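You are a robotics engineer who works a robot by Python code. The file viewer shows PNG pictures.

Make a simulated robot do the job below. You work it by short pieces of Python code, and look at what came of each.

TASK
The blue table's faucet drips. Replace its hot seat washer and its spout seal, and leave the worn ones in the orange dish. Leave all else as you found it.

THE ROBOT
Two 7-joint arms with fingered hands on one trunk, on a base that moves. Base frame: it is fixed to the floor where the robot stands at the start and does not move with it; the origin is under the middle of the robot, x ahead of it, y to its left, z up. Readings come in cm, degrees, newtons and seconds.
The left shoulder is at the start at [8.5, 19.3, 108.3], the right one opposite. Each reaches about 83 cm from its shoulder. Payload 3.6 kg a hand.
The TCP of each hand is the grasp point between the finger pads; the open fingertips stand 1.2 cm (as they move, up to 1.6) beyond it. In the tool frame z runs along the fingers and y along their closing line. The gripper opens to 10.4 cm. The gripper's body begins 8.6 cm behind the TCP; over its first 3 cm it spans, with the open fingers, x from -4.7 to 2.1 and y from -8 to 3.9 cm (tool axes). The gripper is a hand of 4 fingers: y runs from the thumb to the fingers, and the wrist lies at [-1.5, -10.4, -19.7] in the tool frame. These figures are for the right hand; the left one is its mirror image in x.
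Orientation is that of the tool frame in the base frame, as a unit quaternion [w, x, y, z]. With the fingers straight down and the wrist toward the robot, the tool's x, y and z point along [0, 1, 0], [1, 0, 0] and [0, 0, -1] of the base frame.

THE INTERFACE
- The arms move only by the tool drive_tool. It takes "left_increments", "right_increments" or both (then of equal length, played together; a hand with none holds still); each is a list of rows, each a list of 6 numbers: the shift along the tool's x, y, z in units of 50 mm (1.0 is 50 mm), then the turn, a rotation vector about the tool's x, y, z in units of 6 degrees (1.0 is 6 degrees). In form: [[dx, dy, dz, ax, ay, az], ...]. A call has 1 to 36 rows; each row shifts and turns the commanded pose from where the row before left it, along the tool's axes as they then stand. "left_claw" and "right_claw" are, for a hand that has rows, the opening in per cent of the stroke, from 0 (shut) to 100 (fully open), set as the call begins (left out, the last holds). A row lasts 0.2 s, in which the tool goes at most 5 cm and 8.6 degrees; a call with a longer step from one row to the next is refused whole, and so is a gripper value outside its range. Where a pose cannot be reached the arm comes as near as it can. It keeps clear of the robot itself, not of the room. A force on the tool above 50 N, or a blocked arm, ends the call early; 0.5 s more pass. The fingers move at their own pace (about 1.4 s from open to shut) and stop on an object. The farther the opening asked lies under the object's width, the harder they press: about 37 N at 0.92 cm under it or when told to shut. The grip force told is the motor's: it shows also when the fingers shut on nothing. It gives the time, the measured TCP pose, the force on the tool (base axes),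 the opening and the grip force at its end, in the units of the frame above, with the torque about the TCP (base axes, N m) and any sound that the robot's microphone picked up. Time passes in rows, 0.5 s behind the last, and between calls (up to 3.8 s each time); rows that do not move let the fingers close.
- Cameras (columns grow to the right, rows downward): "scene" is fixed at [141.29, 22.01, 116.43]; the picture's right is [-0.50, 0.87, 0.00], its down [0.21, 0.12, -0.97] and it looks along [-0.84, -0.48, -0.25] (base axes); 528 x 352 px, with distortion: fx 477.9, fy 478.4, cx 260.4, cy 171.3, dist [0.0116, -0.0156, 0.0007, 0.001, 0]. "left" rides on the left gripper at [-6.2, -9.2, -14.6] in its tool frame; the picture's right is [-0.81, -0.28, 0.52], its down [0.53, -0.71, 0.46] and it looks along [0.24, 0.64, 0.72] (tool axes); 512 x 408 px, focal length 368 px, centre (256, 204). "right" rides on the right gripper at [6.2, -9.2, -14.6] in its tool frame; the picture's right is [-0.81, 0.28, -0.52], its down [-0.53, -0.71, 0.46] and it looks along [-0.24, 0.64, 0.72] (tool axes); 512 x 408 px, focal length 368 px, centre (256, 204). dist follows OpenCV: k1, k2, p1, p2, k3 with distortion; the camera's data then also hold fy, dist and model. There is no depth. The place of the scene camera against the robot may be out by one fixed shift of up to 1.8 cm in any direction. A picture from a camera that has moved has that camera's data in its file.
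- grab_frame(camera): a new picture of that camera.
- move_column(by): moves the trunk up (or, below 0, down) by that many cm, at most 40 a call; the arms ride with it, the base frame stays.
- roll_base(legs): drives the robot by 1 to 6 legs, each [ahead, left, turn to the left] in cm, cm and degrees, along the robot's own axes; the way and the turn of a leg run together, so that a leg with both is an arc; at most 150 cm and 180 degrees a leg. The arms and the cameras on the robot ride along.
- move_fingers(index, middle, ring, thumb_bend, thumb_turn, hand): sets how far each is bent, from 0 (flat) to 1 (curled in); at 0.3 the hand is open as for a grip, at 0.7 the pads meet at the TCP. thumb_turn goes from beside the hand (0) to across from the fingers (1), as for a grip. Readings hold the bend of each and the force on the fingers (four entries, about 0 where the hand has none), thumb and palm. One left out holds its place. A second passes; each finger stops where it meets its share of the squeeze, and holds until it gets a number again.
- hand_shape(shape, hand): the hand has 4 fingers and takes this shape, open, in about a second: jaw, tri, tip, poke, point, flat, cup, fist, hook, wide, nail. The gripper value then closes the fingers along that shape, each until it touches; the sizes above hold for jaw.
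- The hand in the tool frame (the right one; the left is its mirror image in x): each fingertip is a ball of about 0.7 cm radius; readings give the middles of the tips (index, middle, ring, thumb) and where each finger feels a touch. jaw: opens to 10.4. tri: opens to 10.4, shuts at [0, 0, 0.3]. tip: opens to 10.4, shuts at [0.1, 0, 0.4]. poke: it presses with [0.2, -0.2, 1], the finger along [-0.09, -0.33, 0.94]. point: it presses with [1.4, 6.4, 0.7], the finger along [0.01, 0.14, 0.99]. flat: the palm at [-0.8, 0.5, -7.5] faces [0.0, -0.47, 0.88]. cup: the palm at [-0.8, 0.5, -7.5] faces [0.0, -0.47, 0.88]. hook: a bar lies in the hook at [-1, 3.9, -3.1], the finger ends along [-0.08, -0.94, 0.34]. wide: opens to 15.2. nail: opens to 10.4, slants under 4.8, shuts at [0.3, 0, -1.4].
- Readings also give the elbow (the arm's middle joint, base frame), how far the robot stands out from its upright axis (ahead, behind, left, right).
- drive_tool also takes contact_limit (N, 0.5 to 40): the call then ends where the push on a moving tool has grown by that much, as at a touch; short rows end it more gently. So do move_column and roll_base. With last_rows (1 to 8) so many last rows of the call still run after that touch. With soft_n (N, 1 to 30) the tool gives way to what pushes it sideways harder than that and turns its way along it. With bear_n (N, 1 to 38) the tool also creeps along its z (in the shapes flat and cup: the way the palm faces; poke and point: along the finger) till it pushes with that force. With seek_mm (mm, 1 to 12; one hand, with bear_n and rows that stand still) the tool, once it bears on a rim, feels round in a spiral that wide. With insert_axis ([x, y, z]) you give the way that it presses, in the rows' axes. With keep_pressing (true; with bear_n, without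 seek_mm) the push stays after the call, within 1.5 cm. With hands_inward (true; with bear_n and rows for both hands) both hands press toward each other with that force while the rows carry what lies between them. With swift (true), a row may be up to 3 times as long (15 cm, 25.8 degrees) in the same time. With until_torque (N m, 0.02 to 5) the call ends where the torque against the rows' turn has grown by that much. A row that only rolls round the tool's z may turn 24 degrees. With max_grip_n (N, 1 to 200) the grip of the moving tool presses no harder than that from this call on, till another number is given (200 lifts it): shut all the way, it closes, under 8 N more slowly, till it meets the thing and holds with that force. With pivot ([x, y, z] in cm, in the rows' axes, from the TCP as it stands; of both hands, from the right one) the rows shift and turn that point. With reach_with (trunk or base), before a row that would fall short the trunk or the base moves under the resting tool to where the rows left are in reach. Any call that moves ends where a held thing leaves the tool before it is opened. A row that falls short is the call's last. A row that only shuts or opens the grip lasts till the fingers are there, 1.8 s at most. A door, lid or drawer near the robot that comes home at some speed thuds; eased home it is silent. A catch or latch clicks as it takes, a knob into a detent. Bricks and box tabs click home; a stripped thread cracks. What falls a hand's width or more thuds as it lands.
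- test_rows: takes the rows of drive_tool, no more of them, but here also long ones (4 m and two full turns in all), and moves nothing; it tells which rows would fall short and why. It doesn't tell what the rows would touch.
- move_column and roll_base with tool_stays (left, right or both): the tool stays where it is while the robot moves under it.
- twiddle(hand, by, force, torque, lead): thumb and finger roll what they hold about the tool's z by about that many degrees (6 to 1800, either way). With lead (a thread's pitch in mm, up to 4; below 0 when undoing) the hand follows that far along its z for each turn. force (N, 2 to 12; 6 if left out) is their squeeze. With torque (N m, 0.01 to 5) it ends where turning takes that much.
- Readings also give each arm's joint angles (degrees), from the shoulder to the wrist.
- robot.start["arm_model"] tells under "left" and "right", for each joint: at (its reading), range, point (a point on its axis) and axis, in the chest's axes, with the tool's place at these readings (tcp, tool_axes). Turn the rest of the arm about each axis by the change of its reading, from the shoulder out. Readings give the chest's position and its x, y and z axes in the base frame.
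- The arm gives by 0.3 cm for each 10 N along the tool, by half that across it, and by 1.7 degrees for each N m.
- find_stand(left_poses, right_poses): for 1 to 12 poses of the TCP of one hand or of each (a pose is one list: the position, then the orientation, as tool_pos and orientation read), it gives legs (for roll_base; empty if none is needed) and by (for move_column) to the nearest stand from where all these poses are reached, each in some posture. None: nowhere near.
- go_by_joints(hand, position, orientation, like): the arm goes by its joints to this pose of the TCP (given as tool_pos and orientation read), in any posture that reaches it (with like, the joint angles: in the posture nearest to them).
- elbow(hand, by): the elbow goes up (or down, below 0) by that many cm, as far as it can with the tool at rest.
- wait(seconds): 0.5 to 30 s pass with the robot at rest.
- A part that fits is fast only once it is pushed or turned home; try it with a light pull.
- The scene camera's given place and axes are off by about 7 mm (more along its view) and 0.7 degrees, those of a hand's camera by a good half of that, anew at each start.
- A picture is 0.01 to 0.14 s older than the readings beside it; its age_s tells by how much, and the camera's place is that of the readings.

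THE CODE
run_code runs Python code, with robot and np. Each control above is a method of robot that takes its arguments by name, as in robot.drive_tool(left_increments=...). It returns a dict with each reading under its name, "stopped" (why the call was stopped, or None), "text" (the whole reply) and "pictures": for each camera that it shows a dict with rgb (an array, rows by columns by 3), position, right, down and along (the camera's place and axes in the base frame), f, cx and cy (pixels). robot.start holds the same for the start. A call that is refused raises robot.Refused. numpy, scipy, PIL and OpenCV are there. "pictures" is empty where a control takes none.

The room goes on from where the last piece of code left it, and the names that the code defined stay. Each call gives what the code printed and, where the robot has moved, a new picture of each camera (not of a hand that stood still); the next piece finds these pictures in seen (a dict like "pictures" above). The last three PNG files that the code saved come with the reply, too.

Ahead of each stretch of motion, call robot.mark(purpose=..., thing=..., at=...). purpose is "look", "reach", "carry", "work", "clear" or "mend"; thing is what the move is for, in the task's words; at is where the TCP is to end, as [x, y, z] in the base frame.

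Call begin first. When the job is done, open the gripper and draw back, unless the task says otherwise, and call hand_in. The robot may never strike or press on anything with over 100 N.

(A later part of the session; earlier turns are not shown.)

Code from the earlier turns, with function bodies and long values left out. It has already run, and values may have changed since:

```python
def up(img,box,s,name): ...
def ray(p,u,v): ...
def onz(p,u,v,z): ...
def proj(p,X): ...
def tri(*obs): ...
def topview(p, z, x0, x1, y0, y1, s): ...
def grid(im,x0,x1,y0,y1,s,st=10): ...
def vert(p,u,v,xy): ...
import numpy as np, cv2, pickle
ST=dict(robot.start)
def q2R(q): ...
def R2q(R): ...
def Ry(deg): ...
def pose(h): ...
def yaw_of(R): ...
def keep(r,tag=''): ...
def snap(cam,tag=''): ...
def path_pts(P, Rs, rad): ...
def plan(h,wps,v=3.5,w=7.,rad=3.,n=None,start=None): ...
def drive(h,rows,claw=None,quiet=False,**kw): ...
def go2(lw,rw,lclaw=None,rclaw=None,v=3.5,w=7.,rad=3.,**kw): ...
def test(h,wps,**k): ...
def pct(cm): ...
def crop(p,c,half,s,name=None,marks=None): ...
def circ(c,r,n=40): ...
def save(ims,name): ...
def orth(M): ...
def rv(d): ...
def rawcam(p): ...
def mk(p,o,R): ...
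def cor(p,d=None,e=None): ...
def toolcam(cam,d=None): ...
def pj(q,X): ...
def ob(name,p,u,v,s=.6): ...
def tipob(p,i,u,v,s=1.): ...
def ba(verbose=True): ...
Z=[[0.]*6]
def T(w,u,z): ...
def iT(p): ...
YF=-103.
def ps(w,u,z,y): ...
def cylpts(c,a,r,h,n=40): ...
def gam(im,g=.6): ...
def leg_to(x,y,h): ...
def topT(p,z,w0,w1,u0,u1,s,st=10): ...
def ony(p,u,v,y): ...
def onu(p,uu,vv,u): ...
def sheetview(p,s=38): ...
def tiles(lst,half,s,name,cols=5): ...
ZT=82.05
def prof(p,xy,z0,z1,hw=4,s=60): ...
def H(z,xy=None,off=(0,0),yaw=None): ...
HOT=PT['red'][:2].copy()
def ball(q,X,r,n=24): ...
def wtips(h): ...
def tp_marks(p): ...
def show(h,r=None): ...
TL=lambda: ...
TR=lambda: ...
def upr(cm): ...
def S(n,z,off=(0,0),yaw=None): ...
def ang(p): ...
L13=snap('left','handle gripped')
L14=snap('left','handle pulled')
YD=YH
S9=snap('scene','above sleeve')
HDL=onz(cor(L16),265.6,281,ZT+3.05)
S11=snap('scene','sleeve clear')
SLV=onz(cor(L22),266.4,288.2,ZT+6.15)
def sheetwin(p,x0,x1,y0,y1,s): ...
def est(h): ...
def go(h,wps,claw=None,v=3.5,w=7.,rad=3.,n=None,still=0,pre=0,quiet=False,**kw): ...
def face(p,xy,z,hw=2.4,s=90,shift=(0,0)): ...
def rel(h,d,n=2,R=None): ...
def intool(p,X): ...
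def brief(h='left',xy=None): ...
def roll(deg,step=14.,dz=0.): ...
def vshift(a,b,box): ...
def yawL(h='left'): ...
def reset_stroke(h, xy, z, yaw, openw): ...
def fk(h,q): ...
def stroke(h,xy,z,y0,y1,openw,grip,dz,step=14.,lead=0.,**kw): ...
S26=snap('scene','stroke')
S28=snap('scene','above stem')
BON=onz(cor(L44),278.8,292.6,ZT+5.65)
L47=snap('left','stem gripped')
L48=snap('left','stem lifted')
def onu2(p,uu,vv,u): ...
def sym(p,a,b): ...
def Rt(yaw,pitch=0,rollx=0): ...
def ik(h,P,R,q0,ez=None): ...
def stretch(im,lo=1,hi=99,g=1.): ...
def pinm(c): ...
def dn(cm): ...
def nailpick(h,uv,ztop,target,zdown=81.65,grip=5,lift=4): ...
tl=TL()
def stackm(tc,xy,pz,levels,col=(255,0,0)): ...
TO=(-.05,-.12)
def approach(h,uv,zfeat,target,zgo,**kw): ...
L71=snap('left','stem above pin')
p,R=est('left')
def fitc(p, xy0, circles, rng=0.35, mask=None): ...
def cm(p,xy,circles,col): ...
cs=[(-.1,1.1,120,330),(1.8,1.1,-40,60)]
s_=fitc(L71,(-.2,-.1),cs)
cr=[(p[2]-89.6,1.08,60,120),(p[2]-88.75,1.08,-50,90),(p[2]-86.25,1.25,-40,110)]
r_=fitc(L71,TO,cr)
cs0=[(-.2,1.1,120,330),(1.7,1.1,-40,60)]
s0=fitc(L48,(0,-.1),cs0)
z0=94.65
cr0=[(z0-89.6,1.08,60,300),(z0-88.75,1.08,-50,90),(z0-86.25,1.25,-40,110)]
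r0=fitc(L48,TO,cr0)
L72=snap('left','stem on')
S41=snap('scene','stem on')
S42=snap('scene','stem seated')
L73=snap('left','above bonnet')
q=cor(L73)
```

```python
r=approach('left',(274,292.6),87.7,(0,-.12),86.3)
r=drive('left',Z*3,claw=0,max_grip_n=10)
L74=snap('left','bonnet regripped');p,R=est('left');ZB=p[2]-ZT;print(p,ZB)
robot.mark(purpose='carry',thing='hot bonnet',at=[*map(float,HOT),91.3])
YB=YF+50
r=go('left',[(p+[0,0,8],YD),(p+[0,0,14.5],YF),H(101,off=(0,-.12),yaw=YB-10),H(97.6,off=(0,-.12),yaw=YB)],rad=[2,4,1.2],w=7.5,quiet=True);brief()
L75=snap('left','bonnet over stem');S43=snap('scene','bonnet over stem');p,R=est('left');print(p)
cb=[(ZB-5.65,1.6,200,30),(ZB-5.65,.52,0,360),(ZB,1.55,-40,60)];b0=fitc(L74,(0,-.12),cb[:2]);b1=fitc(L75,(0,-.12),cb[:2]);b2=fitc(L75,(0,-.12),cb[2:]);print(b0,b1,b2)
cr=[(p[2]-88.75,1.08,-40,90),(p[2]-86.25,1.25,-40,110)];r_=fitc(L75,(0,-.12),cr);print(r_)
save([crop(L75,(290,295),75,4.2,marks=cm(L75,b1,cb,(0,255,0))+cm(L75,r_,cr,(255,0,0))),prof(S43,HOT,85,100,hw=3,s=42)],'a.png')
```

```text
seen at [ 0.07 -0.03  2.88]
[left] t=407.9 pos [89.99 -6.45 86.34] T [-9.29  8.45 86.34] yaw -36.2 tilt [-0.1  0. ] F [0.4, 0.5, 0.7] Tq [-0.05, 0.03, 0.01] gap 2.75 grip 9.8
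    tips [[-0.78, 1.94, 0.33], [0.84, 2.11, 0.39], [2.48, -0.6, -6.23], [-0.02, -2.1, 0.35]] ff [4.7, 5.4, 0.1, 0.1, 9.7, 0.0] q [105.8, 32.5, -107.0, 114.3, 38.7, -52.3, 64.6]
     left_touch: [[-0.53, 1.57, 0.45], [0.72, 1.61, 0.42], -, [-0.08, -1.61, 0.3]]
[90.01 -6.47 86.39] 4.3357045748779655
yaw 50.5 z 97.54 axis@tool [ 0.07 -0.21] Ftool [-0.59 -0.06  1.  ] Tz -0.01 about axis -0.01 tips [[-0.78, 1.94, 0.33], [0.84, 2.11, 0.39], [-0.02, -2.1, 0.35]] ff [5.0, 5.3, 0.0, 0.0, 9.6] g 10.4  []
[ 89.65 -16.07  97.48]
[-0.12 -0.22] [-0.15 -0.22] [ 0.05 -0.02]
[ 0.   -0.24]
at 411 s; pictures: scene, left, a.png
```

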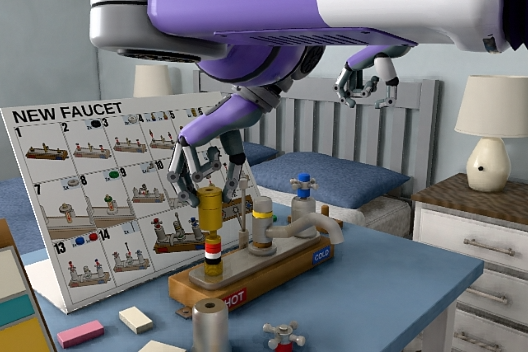

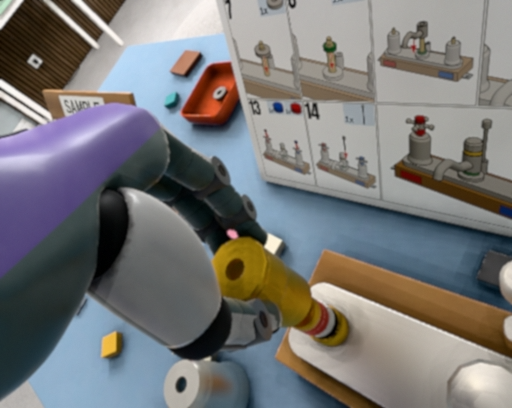

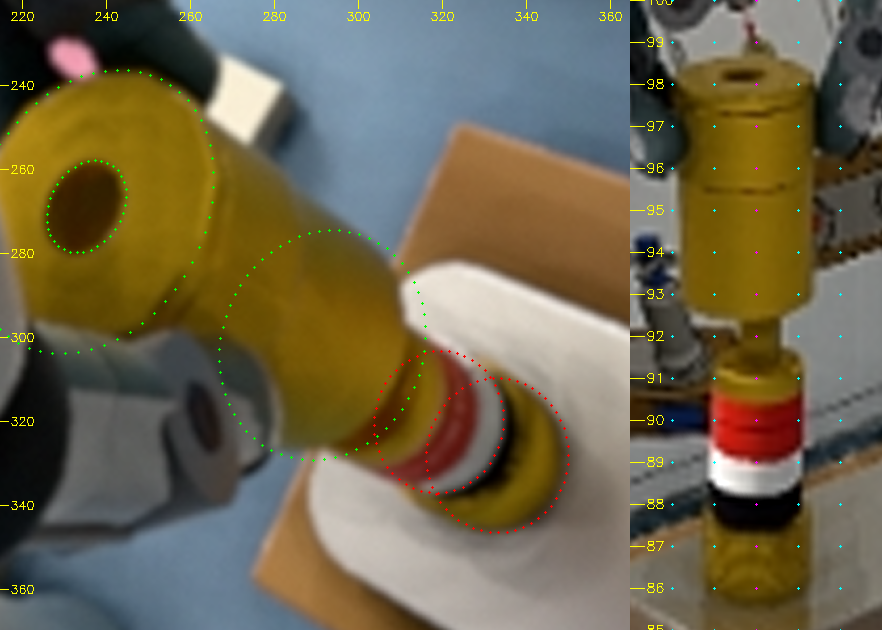

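```python
robot.mark(purpose='work',thing='hot bonnet',at=[*map(float,HOT),90.5])
r=drive('left',[[-.02/5,-.22/5,.06,0,0,0],dn(.5),dn(.4)]+[dn(.25)]*22,contact_limit=3,quiet=True);brief()
L76=snap('left','bonnet on');S44=snap('scene','bonnet on')
save([crop(L76,(266,280),55,4.5),prof(S44,HOT,85,96,hw=3,s=45),prof(S26,HOT,85,96,hw=3,s=45)],'a.png')
```

```text
yaw 50.5 z 91.71 axis@tool [0.05 0.09] Ftool [-0.56  0.07 -0.6 ] Tz -0.03 about axis -0.03 tips [[-0.93, 1.85, 0.38], [0.95, 1.98, 0.34], [-0.03, -2.18, 0.23]] ff [5.1, 5.7, 0.0, 0.0, 9.4] g 10.0 stopped in row 23 (left hand): the force on the tool changed by as much as was asked; the commanded pose now lies on the row's line, as far along as the tool got []
at 417 s; pictures: scene, left, a.png
```

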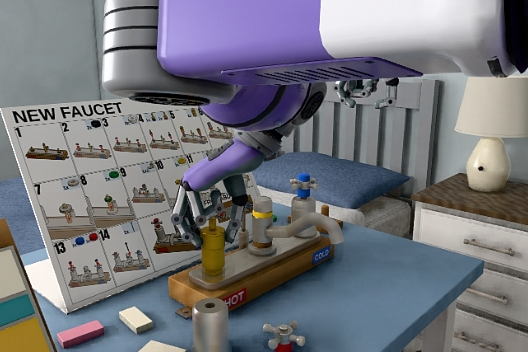

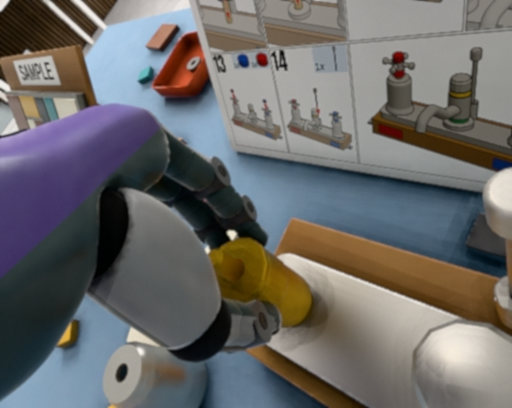

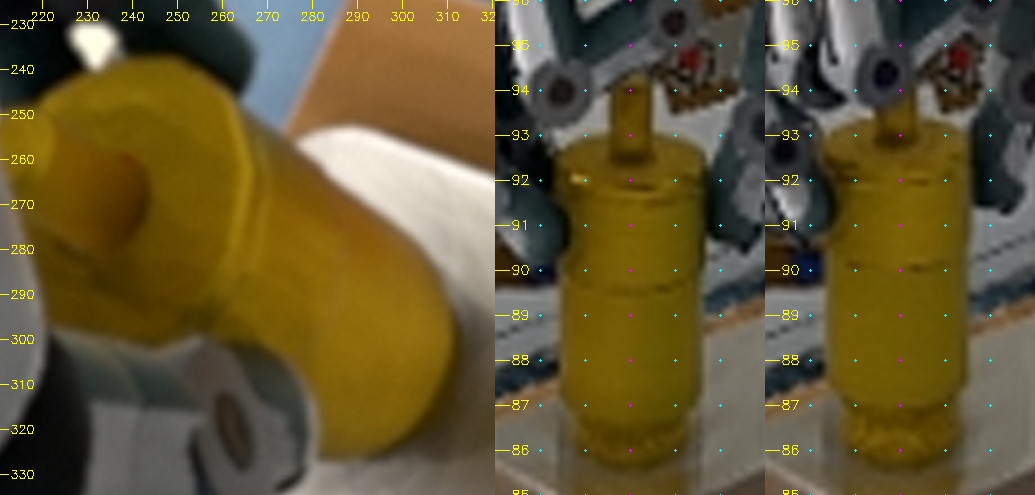

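```python
r=drive('left',Z*2+roll(-150,12.),bear_n=4,until_torque=.18,quiet=True);brief()
r=drive('left',[upr(.2)]*3,quiet=True);brief()
S45=snap('scene','bonnet started')
save([prof(S44,HOT,85,96,hw=3,s=45),prof(S45,HOT,85,96,hw=3,s=45)],'a.png')
```

```text
yaw 260.6 z 91.61 axis@tool [ 0.01 -0.18] Ftool [-2.21  0.16 -2.9 ] Tz 0.04 about axis 0.04 tips [[-0.93, 1.85, 0.38], [0.9, 1.88, 0.33], [-0.04, -2.21, 0.32]] ff [5.3, 5.7, 0.1, 0.0, 9.5] g 10.2  []
yaw 260.7 z 91.73 axis@tool [-0.06 -0.12] Ftool [-2.14  0.28  7.01] Tz 0.01 about axis 0.01 tips [[-0.92, 1.97, 0.36], [0.89, 2.07, 0.29], [-0.04, -2.21, 0.32]] ff [4.7, 5.3, 0.0, 0.0, 8.5] g 9.9  []
at 421 s; pictures: scene, left, a.png
```

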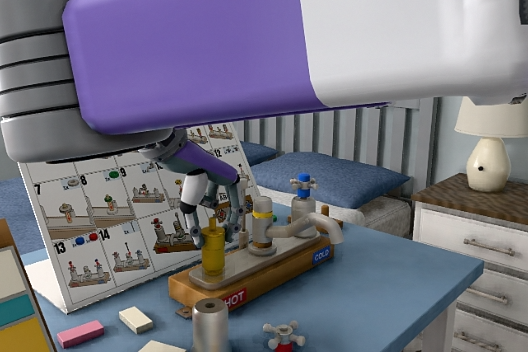

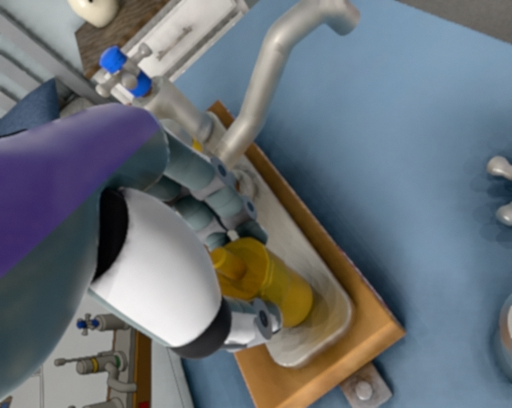

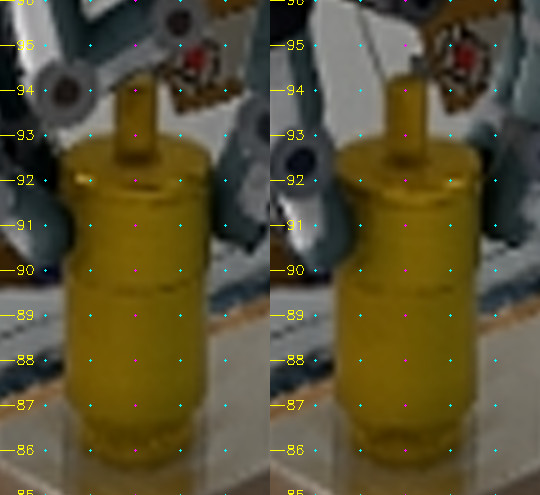

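```python
TURN=150
for i in range(5):
    r=stroke('left',HOT,90.9,70,-100,4.5,13,0,until_torque=.13)
    TURN+=70-yawL()
    if ST['stopped'] or abs(ST['left_ft_torque'][2])>.11 or np.linalg.norm(pose('left')[0][:2]-HOT)>.5: break
S46=snap('scene','bonnet screwing');print(TURN)
save([prof(S45,HOT,85,96,hw=3,s=45),prof(S46,HOT,85,96,hw=3,s=45),prof(S11,HOT,85,96,hw=3,s=45)],'a.png')
```

```text
corr [-0.02  0.1   0.9 ] yaw 259.7 z 91.15 axis@tool [0.03 0.02] Ftool [ 0.05  1.39 -0.29] Tz 0.04 about axis 0.04 tips [[-0.91, 1.96, 0.4], [0.94, 2.06, 0.42], [-0.01, -2.08, 0.33]] ff [7.6, 6.8, 0.0, 0.0, 12.2] g 12.7  []
corr [-0.04 -0.04  0.2 ] yaw 259.8 z 90.80 axis@tool [-0.07  0.01] Ftool [-3.81  0.76  0.31] Tz 0.00 about axis -0.00 tips [[-0.91, 1.88, 0.44], [0.91, 1.9, 0.3], [-0.01, -2.22, 0.28]] ff [7.1, 6.4, 0.0, 0.0, 11.1] g 13.4  []
corr [0.11 0.01 0.04] yaw 260.2 z 90.89 axis@tool [ 0.15 -0.03] Ftool [1.46 1.66 0.9 ] Tz 0.07 about axis 0.07 tips [[-0.92, 1.92, 0.45], [0.91, 2.01, 0.39], [-0.01, -2.21, 0.25]] ff [6.6, 8.1, 0.0, 0.0, 11.4] g 12.7  []
corr [-0.09 -0.05 -0.05] yaw 260.0 z 90.89 axis@tool [ 0.05 -0.07] Ftool [ 0.34  3.12 -0.28] Tz 0.08 about axis 0.08 tips [[-0.94, 1.97, 0.4], [0.8, 2.02, 0.41], [0.02, -2.24, 0.31]] ff [5.7, 5.2, 0.1, 0.1, 7.9] g 13.1  []
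corr [0.06 0.05 0.04] yaw 259.9 z 90.86 axis@tool [ 0.11 -0.05] Ftool [ 1.36  0.4  -0.01] Tz 0.05 about axis 0.05 tips [[-0.9, 2.0, 0.43], [0.77, 2.02, 0.48], [0.17, -2.09, 0.19]] ff [6.2, 8.1, 0.0, 0.0, 11.3] g 13.3  []
1000.3519786056718
at 464 s; pictures: scene, left, a.png
```

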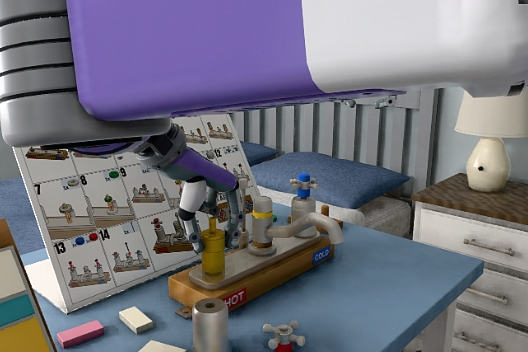

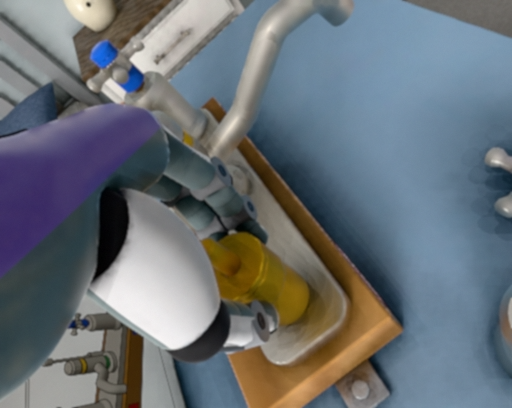

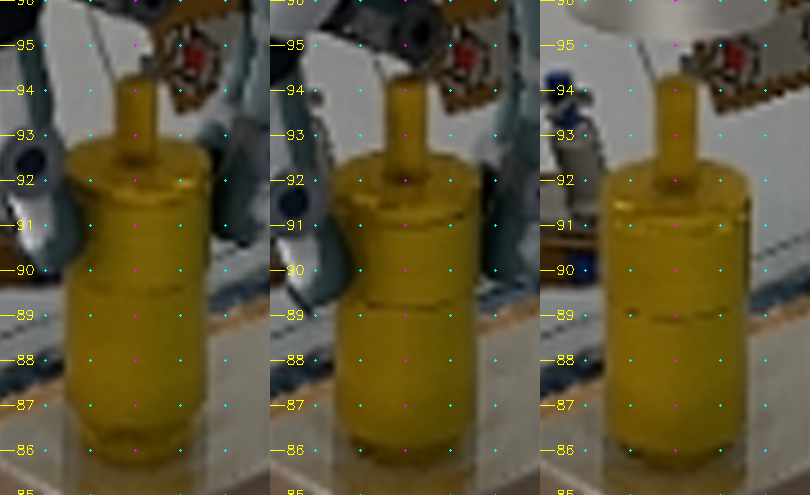

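```python
for i in range(3):
    r=stroke('left',HOT,90.6,70,-100,4.5,14,0,until_torque=.15,step=11.)
    TURN+=70-yawL()
    if ST['stopped'] or abs(ST['left_ft_torque'][2])>.12 or np.linalg.norm(pose('left')[0][:2]-HOT)>.5: break
S47=snap('scene','bonnet screwing');L77=snap('left','bonnet screwing');print(TURN)
save([prof(S47,HOT,85,96,hw=3,s=45),prof(S11,HOT,85,96,hw=3,s=45),cv2.resize(face(L77,HOT,91.95),(495,495))],'a.png')
```

```text
corr [-0.14 -0.06  0.31] yaw 259.9 z 90.53 axis@tool [ 0.12 -0.07] Ftool [-4.56  0.53 -0.79] Tz 0.03 about axis 0.03 tips [[-0.98, 1.89, 0.49], [0.76, 1.98, 0.4], [-0.08, -2.15, 0.32]] ff [8.6, 7.2, 0.0, 0.0, 14.3] g 13.7  []
corr [ 0.12  0.14 -0.11] yaw 259.6 z 90.89 axis@tool [0.01 0.02] Ftool [-0.38  4.41  0.41] Tz -0.01 about axis -0.01 tips [[-0.96, 1.95, 0.42], [0.98, 1.91, 0.55], [0.05, -2.23, 0.12]] ff [7.6, 8.2, 0.0, 0.0, 11.3] g 13.8  []
corr [-0.03 -0.07  0.07] yaw -55.0 z 90.57 axis@tool [ 0.03 -0.04] Ftool [-3.72  0.66  0.69] Tz 0.04 about axis 0.04 tips [[-0.97, 1.89, 0.38], [0.81, 1.99, 0.44], [0.01, -2.26, 0.32]] ff [8.5, 7.9, 0.0, 0.1, 12.4] g 13.8 stopped in row 18 (left hand): the torque grew by the amount asked; the commanded pose is now the measured one []
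1465.8464690318247
at 490 s; pictures: scene, left, a.png
```

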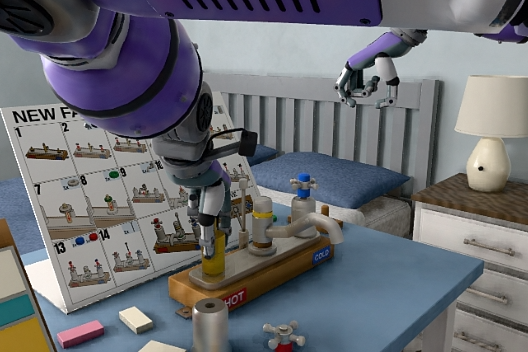

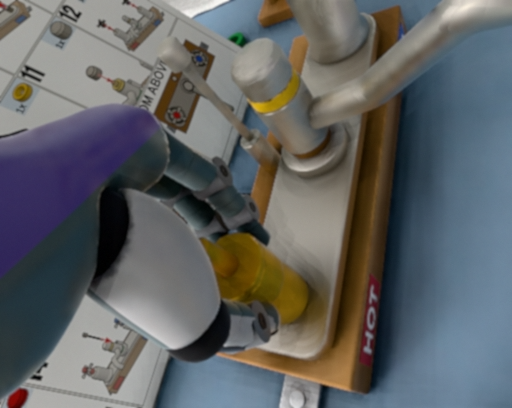

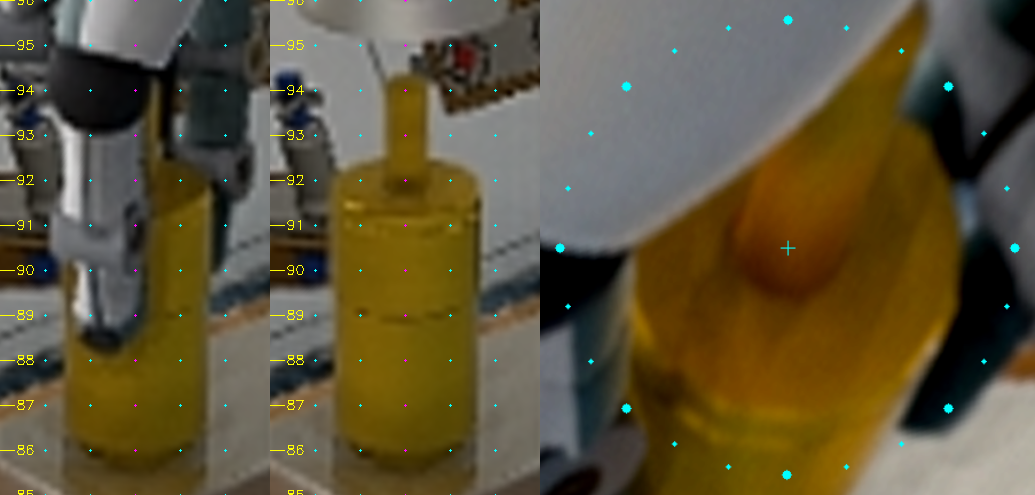

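```python
r=drive('left',Z*4,claw=0,max_grip_n=28,quiet=True);brief()
Ls=[snap('left','snug')]
for i in range(6):
    r=drive('left',[[0,0,.001,0,0,.4]]*2,quiet=True);brief();Ls.append(snap('left','snug'))
    p,R=pose('left')
    if ST['left_ft_torque'][2]>.36 or np.linalg.norm(p[:2]-HOT)>.45 or min(ST['left_fingertips'][0][1],ST['left_fingertips'][1][1])<1.2: break
save([face(p,HOT,91.95) for p in (Ls[0],Ls[len(Ls)//2],Ls[-1])],'a.png')
```

```text
yaw -55.2 z 90.58 axis@tool [ 0.09 -0.01] Ftool [-4.18 -1.13 -0.01] Tz -0.02 about axis -0.02 tips [[-0.91, 1.91, 0.44], [0.95, 1.83, 0.3], [0.08, -2.14, 0.31]] ff [15.6, 14.1, 0.1, 0.1, 26.3] g 27.9  []
yaw -59.8 z 90.50 axis@tool [-0.01  0.01] Ftool [-3.91 -0.9  -0.42] Tz 0.08 about axis 0.08 tips [[-0.91, 1.91, 0.44], [0.98, 1.95, 0.35], [-0.11, -2.2, 0.27]] ff [16.0, 13.4, 0.1, 0.0, 26.7] g 27.9  []
yaw -64.3 z 90.59 axis@tool [-0.01 -0.04] Ftool [-2.3  0.2 -0.6] Tz 0.14 about axis 0.14 tips [[-0.92, 1.94, 0.36], [0.96, 1.8, 0.28], [-0.29, -2.07, 0.26]] ff [15.8, 14.6, 0.0, 0.0, 26.6] g 28.1  []
yaw -68.8 z 90.51 axis@tool [-0.19 -0.12] Ftool [ 0.12  2.64 -0.82] Tz 0.31 about axis 0.31 tips [[-0.92, 1.94, 0.36], [0.81, 1.84, 0.28], [-0.29, -2.07, 0.26]] ff [16.3, 16.6, 0.0, 0.0, 26.7] g 28.3  []
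yaw -73.5 z 90.51 axis@tool [-0.18 -0.11] Ftool [1.59 1.8  0.39] Tz 0.26 about axis 0.26 tips [[-0.92, 1.94, 0.36], [0.81, 1.84, 0.28], [-0.27, -2.11, 0.32]] ff [15.3, 17.4, 0.0, 0.1, 26.2] g 28.0  []
yaw 281.9 z 90.50 axis@tool [-0.22 -0.12] Ftool [3.03 1.24 0.38] Tz 0.36 about axis 0.36 tips [[-0.92, 1.94, 0.36], [0.81, 1.84, 0.28], [-0.27, -2.11, 0.32]] ff [15.4, 17.4, 0.0, 0.1, 26.8] g 28.2  []
yaw 277.4 z 90.50 axis@tool [-0.21  0.08] Ftool [ 4.2   1.89 -1.71] Tz 0.52 about axis 0.51 tips [[-0.98, 2.06, 0.44], [0.81, 1.84, 0.28], [-0.27, -2.11, 0.32]] ff [16.4, 18.2, 0.0, 0.0, 27.7] g 27.6  []
at 496 s; pictures: scene, left, a.png
```

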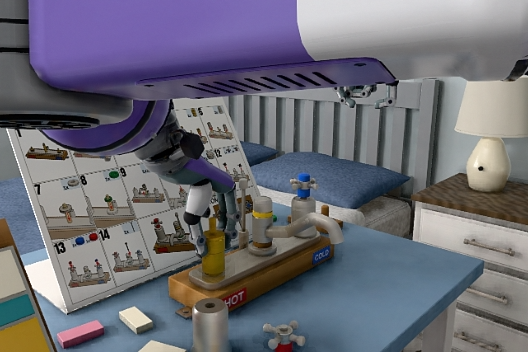

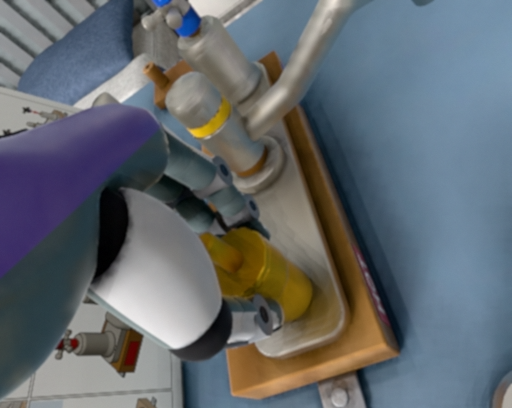

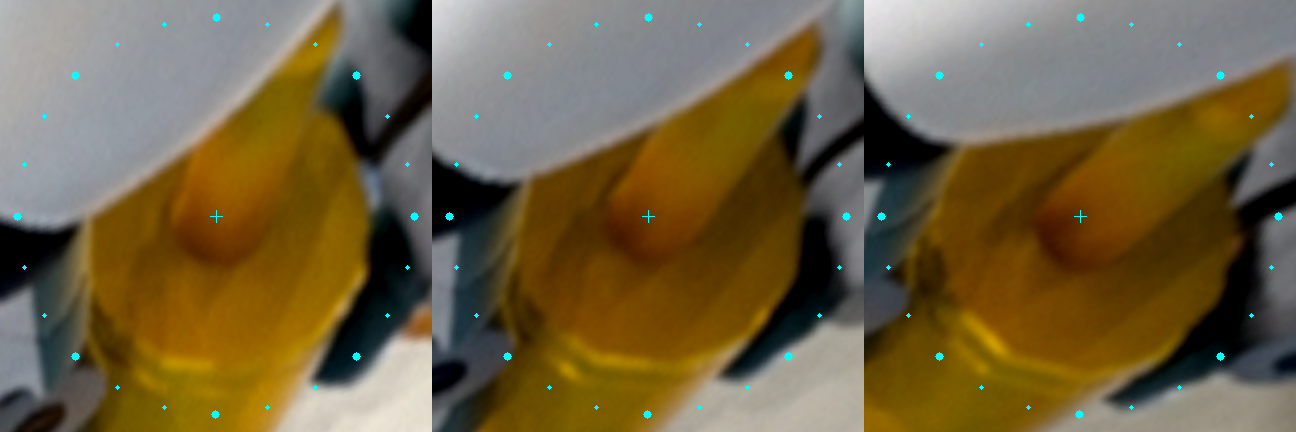

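```python
robot.mark(purpose='clear',thing='hot bonnet',at=[*map(float,HOT),97])
r=drive('left',Z*3+[upr(.8),upr(1.6),upr(2.),upr(2.)],claw=pct(5.8),quiet=True);brief()
robot.mark(purpose='reach',thing='hot sleeve',at=[*map(float,SLV[:2]),86.3])
r=go('left',[H(97.5,SLV[:2],(0,-.1)),H(91,SLV[:2],(0,-.1))],rad=4,w=7)
L78=snap('left','above sleeve');S48=snap('scene','bonnet tight');q=cor(L78);p,R=est('left')
cs=[(p[2]-88.25,.55,0,360),(p[2]-88.25,1.75,0,360)];s_=fitc(L78,intool(L78,SLV)[:2],cs);print(s_,intool(L78,SLV))
save([crop(L78,(280,292),50,5.4,marks=cm(L78,s_,cs,(255,0,0)))],'a.png')
```

```text
yaw 276.4 z 96.86 axis@tool [-0.    0.08] Ftool [-0.14  1.42 -0.51] Tz 0.01 about axis 0.01 tips [[-0.9, 3.59, 0.42], [0.93, 3.65, 0.31], [-0.05, -3.73, 0.3]] ff [0.0, 0.1, 0.1, 0.1, 0.1] g 0.0  []
[left] t=501.5 pos [99.64 -9.03 90.71] T [-8.95 18.43 90.71] yaw -36.0 tilt [-0.2  0.4] F [-0.5, -0.1, 0.5] Tq [-0.01, 0.0, 0.02] gap 5.72 grip 0.0
    tips [[-0.9, 3.59, 0.42], [0.93, 3.65, 0.31], [2.55, -0.71, -5.63], [-0.05, -3.73, 0.3]] ff [0.0, 0.0, 0.0, 0.0, 0.1, 0.0] q [121.6, 49.2, -118.1, 121.5, 49.6, -41.2, 55.2]
[ 0.07 -0.14] [ 0.07 -0.09  2.56]
at 502 s; pictures: scene, left, a.png
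```

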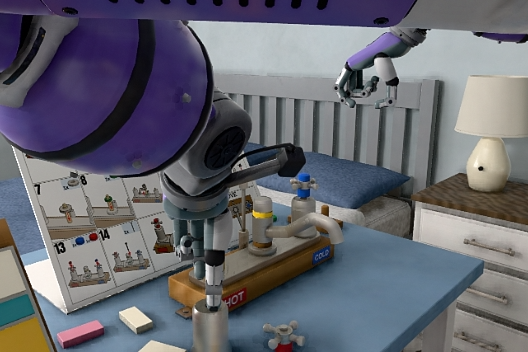

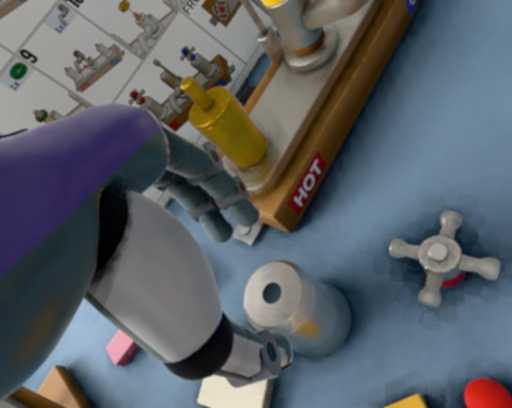

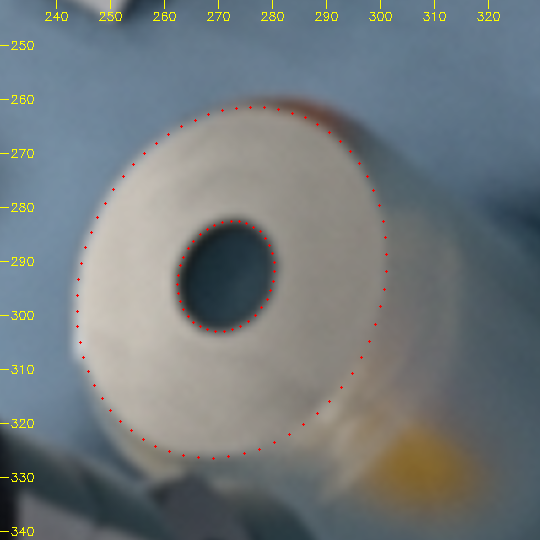

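```python
r=approach('left',proj(tl,[*s_,p[2]-88.25]),88.25,(0,-.12),86.3)
r=drive('left',Z*3,claw=0,max_grip_n=12,quiet=True);brief()
p,R=est('left');ZS=p[2]-ZT
robot.mark(purpose='carry',thing='hot sleeve',at=[*map(float,HOT),90.6])
r=go('left',[(p+[0,0,14.5],YD),H(101,off=(0,-.15)),H(97.4,off=(0,-.15))],rad=[5,1.2],quiet=True);brief()
L79=snap('left','sleeve over bonnet');S49=snap('scene','sleeve over bonnet');p,R=est('left');print(p,ZS)
cs=[(ZS-6.2,.55,0,360),(ZS-6.2,1.75,250,60)];s_=fitc(L79,(0,-.15),cs)
cr=[(p[2]-86.3,1.55,-40,100)];r_=fitc(L79,(0,-.15),cr);print(s_,r_,intool(L79,[*HOT,88]))
save([crop(L79,(280,290),75,4.2,marks=cm(L79,s_,cs+[(ZS,2.35)],(0,255,0))+cm(L79,r_,cr,(255,0,0))),prof(S49,HOT,85,100,hw=3,s=42)],'a.png')
```

```text
seen at [ 0.07 -0.14  2.51]
yaw -36.0 z 86.44 axis@tool [-1.45 12.06] Ftool [-1.27 -0.05  0.81] Tz 0.02 about axis 0.18 tips [[-0.85, 2.17, 0.42], [0.82, 2.39, 0.29], [-0.03, -2.59, 0.29]] ff [4.9, 3.8, 0.0, 0.0, 8.4] g 9.7  []
yaw -36.0 z 97.30 axis@tool [ 0.09 -0.21] Ftool [-0.07  0.07  0.4 ] Tz -0.01 about axis -0.01 tips [[-1.06, 2.2, 0.44], [0.88, 2.33, 0.51], [-0.03, -2.59, 0.29]] ff [5.7, 5.4, 0.0, 0.0, 10.9] g 12.3  []
[ 89.44 -15.95  97.28] 4.348352094870492
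[ 0.1  -0.15] [-0.2  -0.25] [-0.01 -0.18  9.29]
at 507 s; pictures: scene, left, a.png
```

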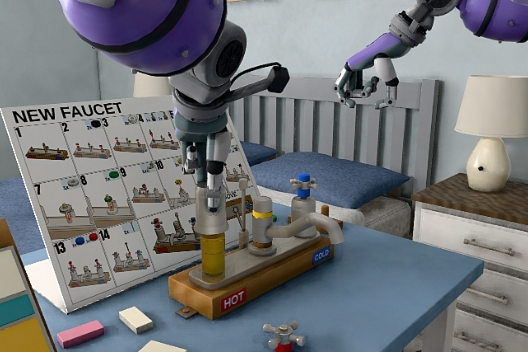

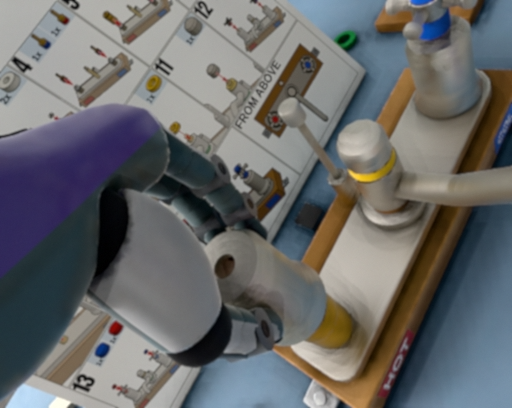

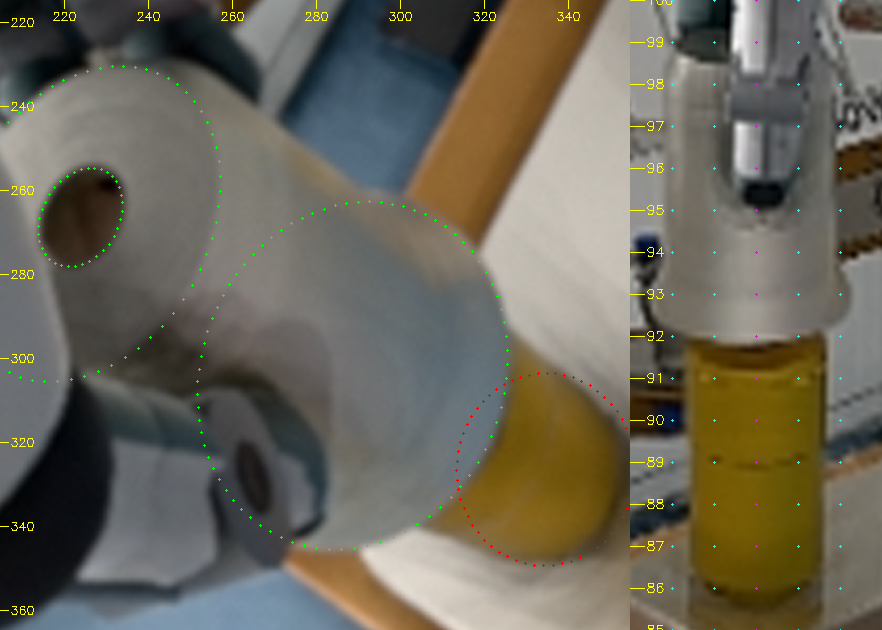

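```python
robot.mark(purpose='work',thing='hot sleeve',at=[*map(float,HOT),90.6])
r=drive('left',[[-.12/5,-.03/5,.05,0,0,0]]+[dn(.25)]*4+[dn(.45)]*6+[dn(.25)]*13,contact_limit=4,quiet=True);brief()
L80=snap('left','sleeve on');S50=snap('scene','sleeve on')
save([crop(L80,(266,280),55,4.5),prof(S50,HOT,85,96,hw=3,s=45),prof(S9,HOT,85,96,hw=3,s=45)],'a.png')
```

```text
yaw -36.0 z 96.42 axis@tool [ 0.1  -0.24] Ftool [ 0.64  0.03 -1.2 ] Tz 0.01 about axis 0.01 tips [[-1.06, 2.2, 0.44], [0.88, 2.33, 0.51], [-0.03, -2.59, 0.29]] ff [5.9, 5.8, 0.0, 0.1, 11.6] g 12.2 stopped in row 7 (left hand): the force on the tool changed by as much as was asked; the commanded pose now lies on the row's line, as far along as the tool got []
at 509 s; pictures: scene, left, a.png
```

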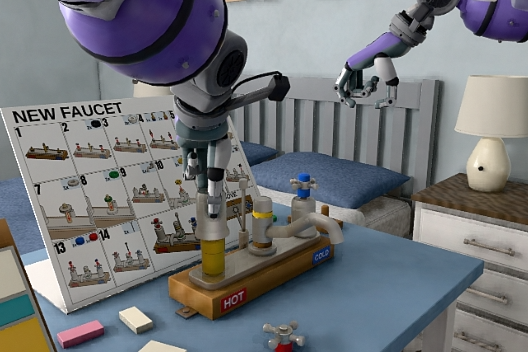

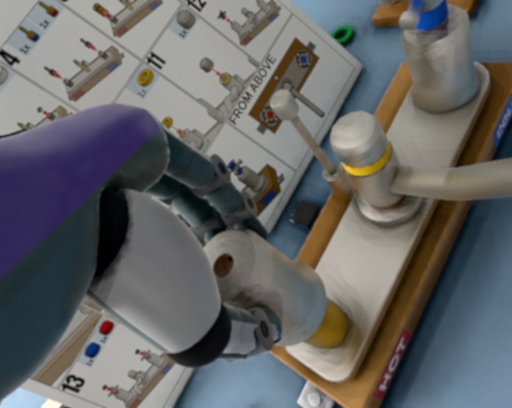

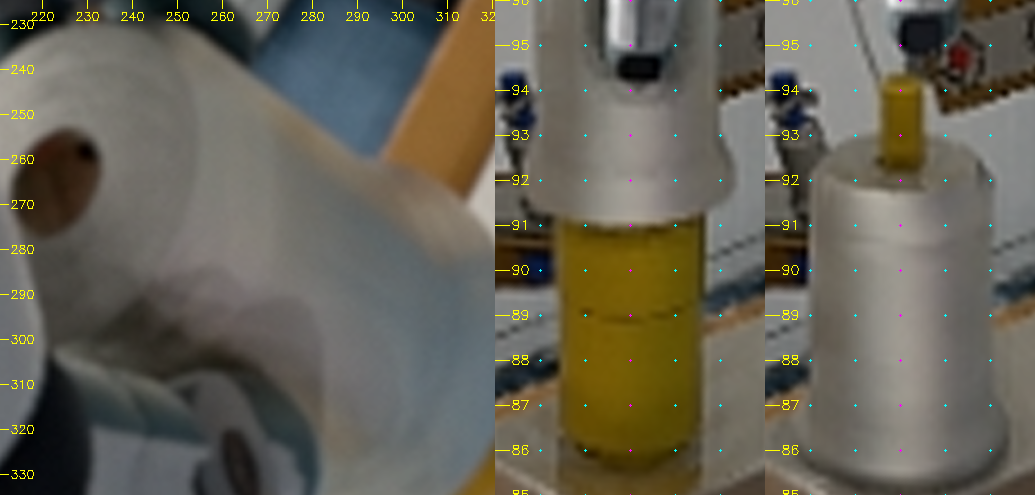

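```python
r=drive('left',[[0,-.1/5,-.01,0,0,0],[0,-.1/5,0,0,0,0]]+[dn(.2)]*3+[dn(.45)]*6+[dn(.25)]*12,contact_limit=4,quiet=True);brief()
L80=snap('left','sleeve on');S50=snap('scene','sleeve on')
save([crop(L80,(266,280),55,4.5),prof(S50,HOT,85,96,hw=3,s=45),prof(S9,HOT,85,96,hw=3,s=45)],'a.png')
```

```text
yaw -36.0 z 90.78 axis@tool [0.12 0.02] Ftool [ 0.18 -0.51 -0.6 ] Tz -0.01 about axis -0.01 tips [[-1.06, 2.2, 0.44], [0.96, 2.17, 0.26], [-0.03, -2.59, 0.29]] ff [6.3, 6.4, 0.0, 0.0, 11.9] g 12.0 stopped in row 23 (left hand): the force on the tool changed by as much as was asked; the commanded pose now lies on the row's line, as far along as the tool got []
at 514 s; pictures: scene, left, a.png
```

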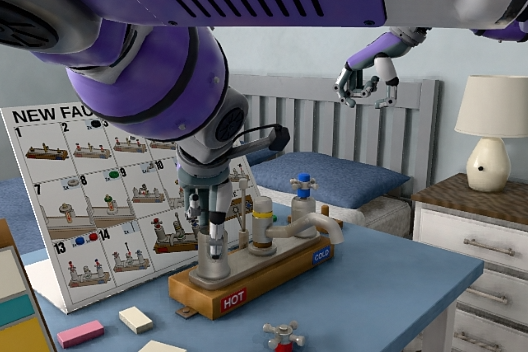

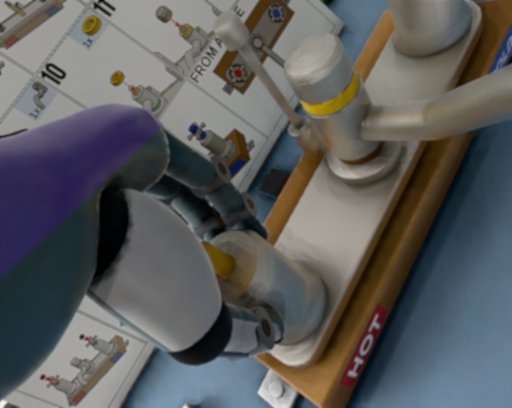

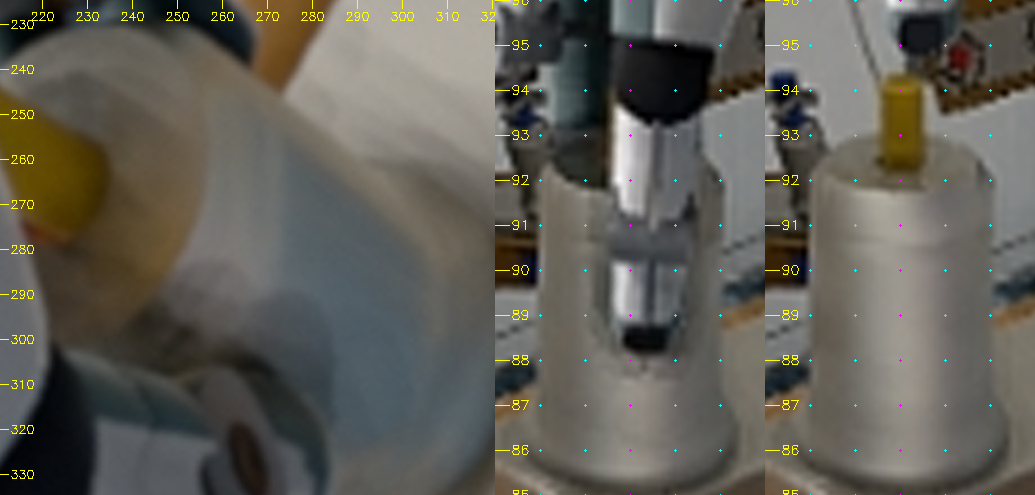

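```python
robot.mark(purpose='clear',thing='hot sleeve',at=[*map(float,HOT),97])
r=drive('left',Z*2+[upr(.8),upr(1.6),upr(2.),upr(1.8)],claw=pct(5.8),quiet=True)
r=keep(robot.hand_shape(shape='tip',hand='left'))
L81=snap('left','sleeve seated');S51=snap('scene','sleeve seated')
q=cor(L78);K=np.array([iT(onz(q,u,v,ZT+2.1)) for u,v in [(451,221.5),(398.5,249),(428,298),(488.5,268.5)]]);print(K,K.mean(0),np.degrees(np.arctan2(*(K[1]-K[3])[1::-1])),np.degrees(np.arctan2(*(K[2]-K[0])[1::-1])))
robot.mark(purpose='reach',thing='hot handle',at=[*map(float,HDL[:2]),84.0])
r=go('left',[H(97,HDL[:2],TO),H(87.6,HDL[:2],TO)],rad=5,claw=pct(3.8))
L82=snap('left','above handle');q=cor(L82);p,R=est('left')
cs=[(p[2]-(ZT+2.7),1.0,0,360),(p[2]-(ZT+3.05),.45,0,360)];s_=fitc(L82,intool(L82,HDL)[:2],cs);print(s_,intool(L82,HDL))
save([crop(L82,(280,290),55,5,marks=cm(L82,s_,cs,(255,0,0))),prof(S51,HOT,85,96,hw=3,s=50)],'a.png')
```

```text
[[-14.55  10.23  84.15]
 [-12.62  12.77  84.15]
 [-15.11  14.74  84.15]
 [-17.07  12.12  84.15]] [-14.84  12.46  84.15] 8.38970570182917 97.05912022780734
[left] t=520.2 pos [95.14 -1.94 87.54] T [-14.84  12.45  87.54] yaw -35.9 tilt [0.  0.1] F [-0.1, 0.2, -0.9] Tq [0.0, 0.03, 0.02] gap 3.63 grip 0.1
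    tips [[-0.03, 2.56, 0.33], [0.96, -0.42, -4.74], [2.47, -0.64, -5.5], [-0.02, -2.75, 0.3]] ff [0.0, 0.1, 0.0, 0.0, 0.0, 0.0] q [112.7, 39.6, -117.8, 128.3, 31.4, -52.8, 75.5]
[0.03 0.12] [-0.07  0.22  2.45]
at 520 s; pictures: scene, left, a.png
```

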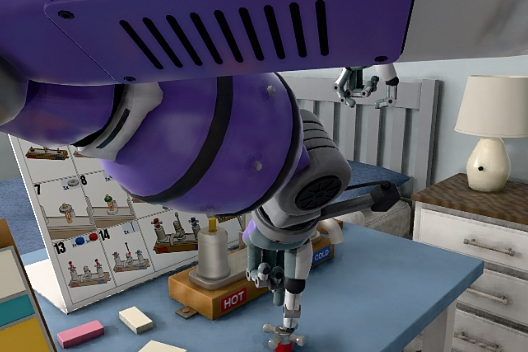

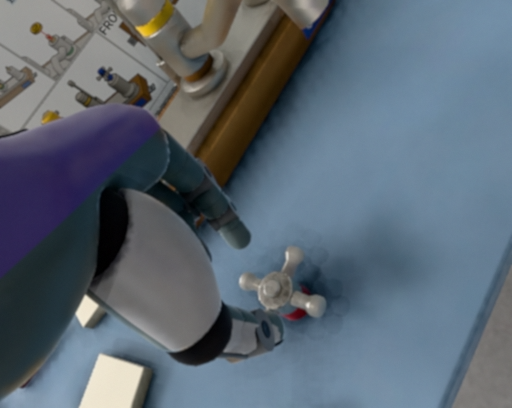

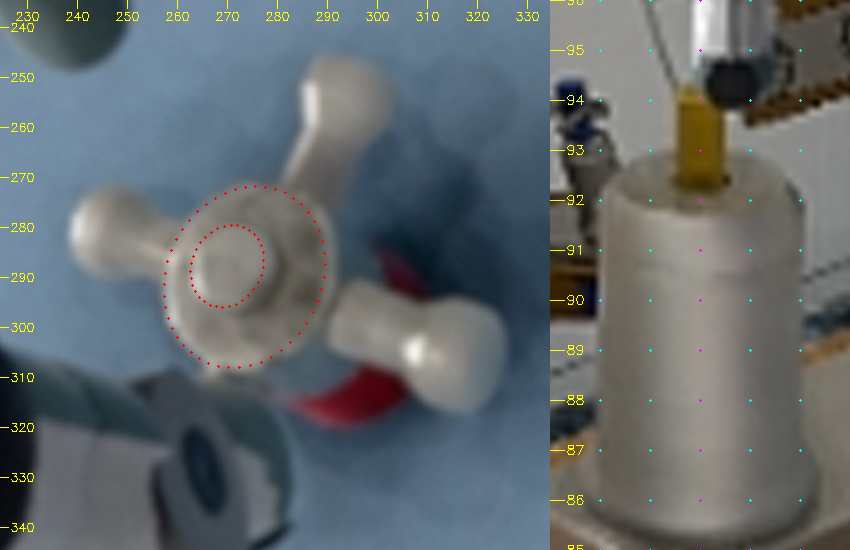

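```python
r=approach('left',proj(tl,[s_[0]-.03,s_[1],p[2]-(ZT+2.7)]),ZT+2.7,TO,84.0)
r=drive('left',Z*3,claw=0,max_grip_n=15)
L83=snap('left','handle regripped');p,R=est('left');ZH=p[2]-ZT;print(ZH)
robot.mark(purpose='carry',thing='hot handle',at=[*map(float,HOT),94.9])
YK=YF-44.5
r=go('left',[(p+[0,0,14.5],YD),H(99.5,off=(-.1,-.05),yaw=YK),H(97.3,off=(-.1,-.05),yaw=YK)],rad=[5,1.2],quiet=True);brief()
L84=snap('left','handle over stem');S52=snap('scene','handle over stem');p,R=est('left');print(p)
ch=[(ZH-2.7,1.0,0,360),(ZH-3.05,.45,0,360)];h_=fitc(L84,(-.1,-.05),ch);h0=fitc(L14,(-.1,-.05),[(1.9-2.7,1.0,0,360),(1.9-3.05,.45,0,360)])
cr=[(p[2]-92.6,1.75,-40,120),(p[2]-92.6,.53,0,120)];r_=fitc(L84,(-.1,-.05),cr);cr0=[(98.23-92.6,1.75,-40,120),(98.23-92.6,.53,0,120)];r0=fitc(L14,(0,-.1),cr0)
print(h_,r_,r_-h_,'ref',r0-h0,intool(L84,[*HOT,94]))
save([crop(L84,(275,285),55,5,marks=cm(L84,h_,ch+[(ZH,1.0)],(0,255,0))+cm(L84,r_,cr,(255,0,0))),crop(L14,(275,285),55,5,marks=cm(L14,h0,ch+[(ZH,1.0)],(0,255,0))+cm(L14,r0,cr0,(255,0,0))),prof(S52,HOT,91,98.86,hw=3,s=70)],'a.png')
```

```text
seen at [-0.    0.12  2.8 ]
[left] t=523.4 pos [94.66 -2.37 83.94] T [-14.32  12.08  83.94] yaw -35.9 tilt [0.  0.1] F [-0.3, -0.6, 0.4] Tq [-0.01, -0.02, 0.0] gap 1.6 grip 14.8
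    tips [[-0.22, 1.59, 0.39], [0.88, -0.37, -5.57], [2.46, -0.6, -6.46], [0.02, -1.33, 0.31]] ff [14.3, 0.1, 0.0, 0.0, 14.1, 0.1] q [108.1, 38.3, -117.7, 124.5, 26.9, -51.7, 75.8]
     left_touch: [[-0.29, 1.19, 0.45], -, -, [-0.06, -0.84, 0.27]]
1.8954791121494452
yaw -44.2 z 97.15 axis@tool [-0.03  0.05] Ftool [-0.08 -0.05  0.1 ] Tz 0.02 about axis 0.02 tips [[-0.08, 1.62, 0.49], [0.02, -1.33, 0.31]] ff [14.2, 0.0, 0.0, 0.1, 14.4] g 15.0  []
[ 89.71 -15.87  97.21]
[-0.3   0.25] [-0.07 -0.02] [ 0.23 -0.28] ref [ 0.18 -0.13] [-0.04  0.12  3.21]
at 526 s; pictures: scene, left, a.png
```

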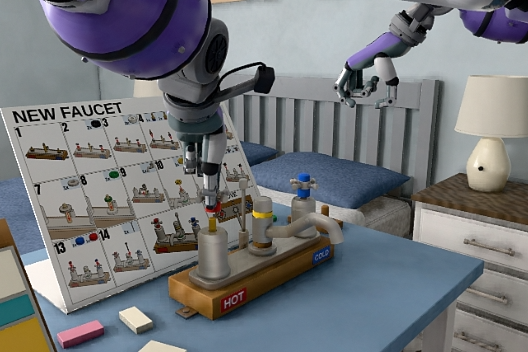

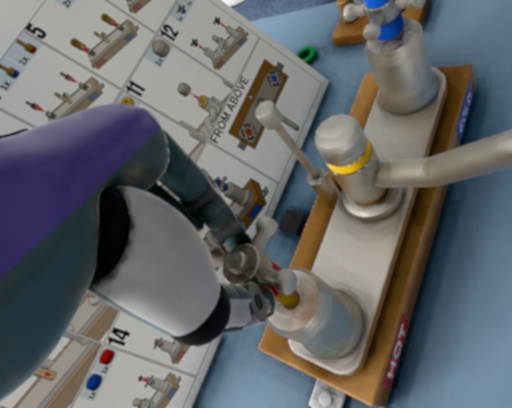

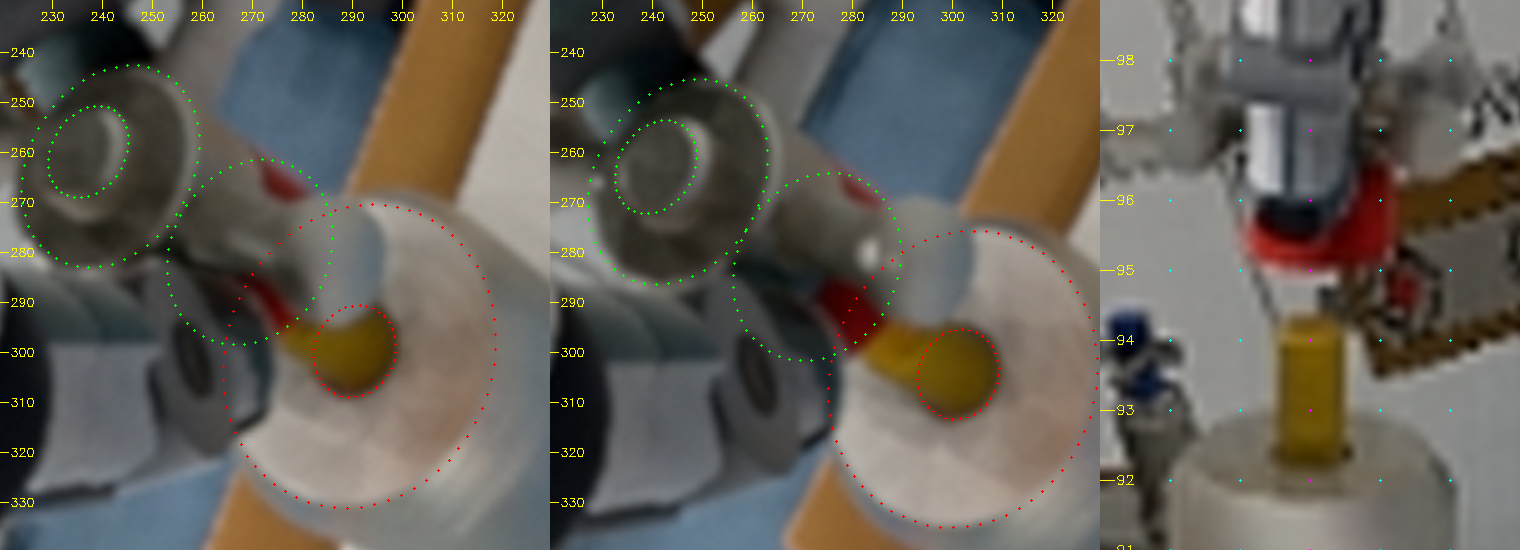

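```python
robot.mark(purpose='work',thing='hot handle',at=[*map(float,HOT),94.8])
r=drive('left',[[.15/5,-.17/5,.04,0,0,0],dn(.3)]+[dn(.15)]*15,contact_limit=4,quiet=True);brief()
L85=snap('left','handle on');S53=snap('scene','handle on')
save([crop(L85,(266,275),50,5),crop(L13,(266,275),50,5),prof(S53,HOT,91,98.15,hw=3,s=70)],'a.png')
```

```text
yaw -44.2 z 94.78 axis@tool [-0.11  0.23] Ftool [-0.19  0.47 -0.5 ] Tz 0.04 about axis 0.04 tips [[-0.23, 1.56, 0.34], [0.19, -1.42, 0.37]] ff [13.7, 0.0, 0.0, 0.0, 12.8] g 15.5 stopped in row 17 (left hand): the force on the tool changed by as much as was asked; the commanded pose now lies on the row's line, as far along as the tool got ['heard: snap']
at 530 s; pictures: scene, left, a.png
```

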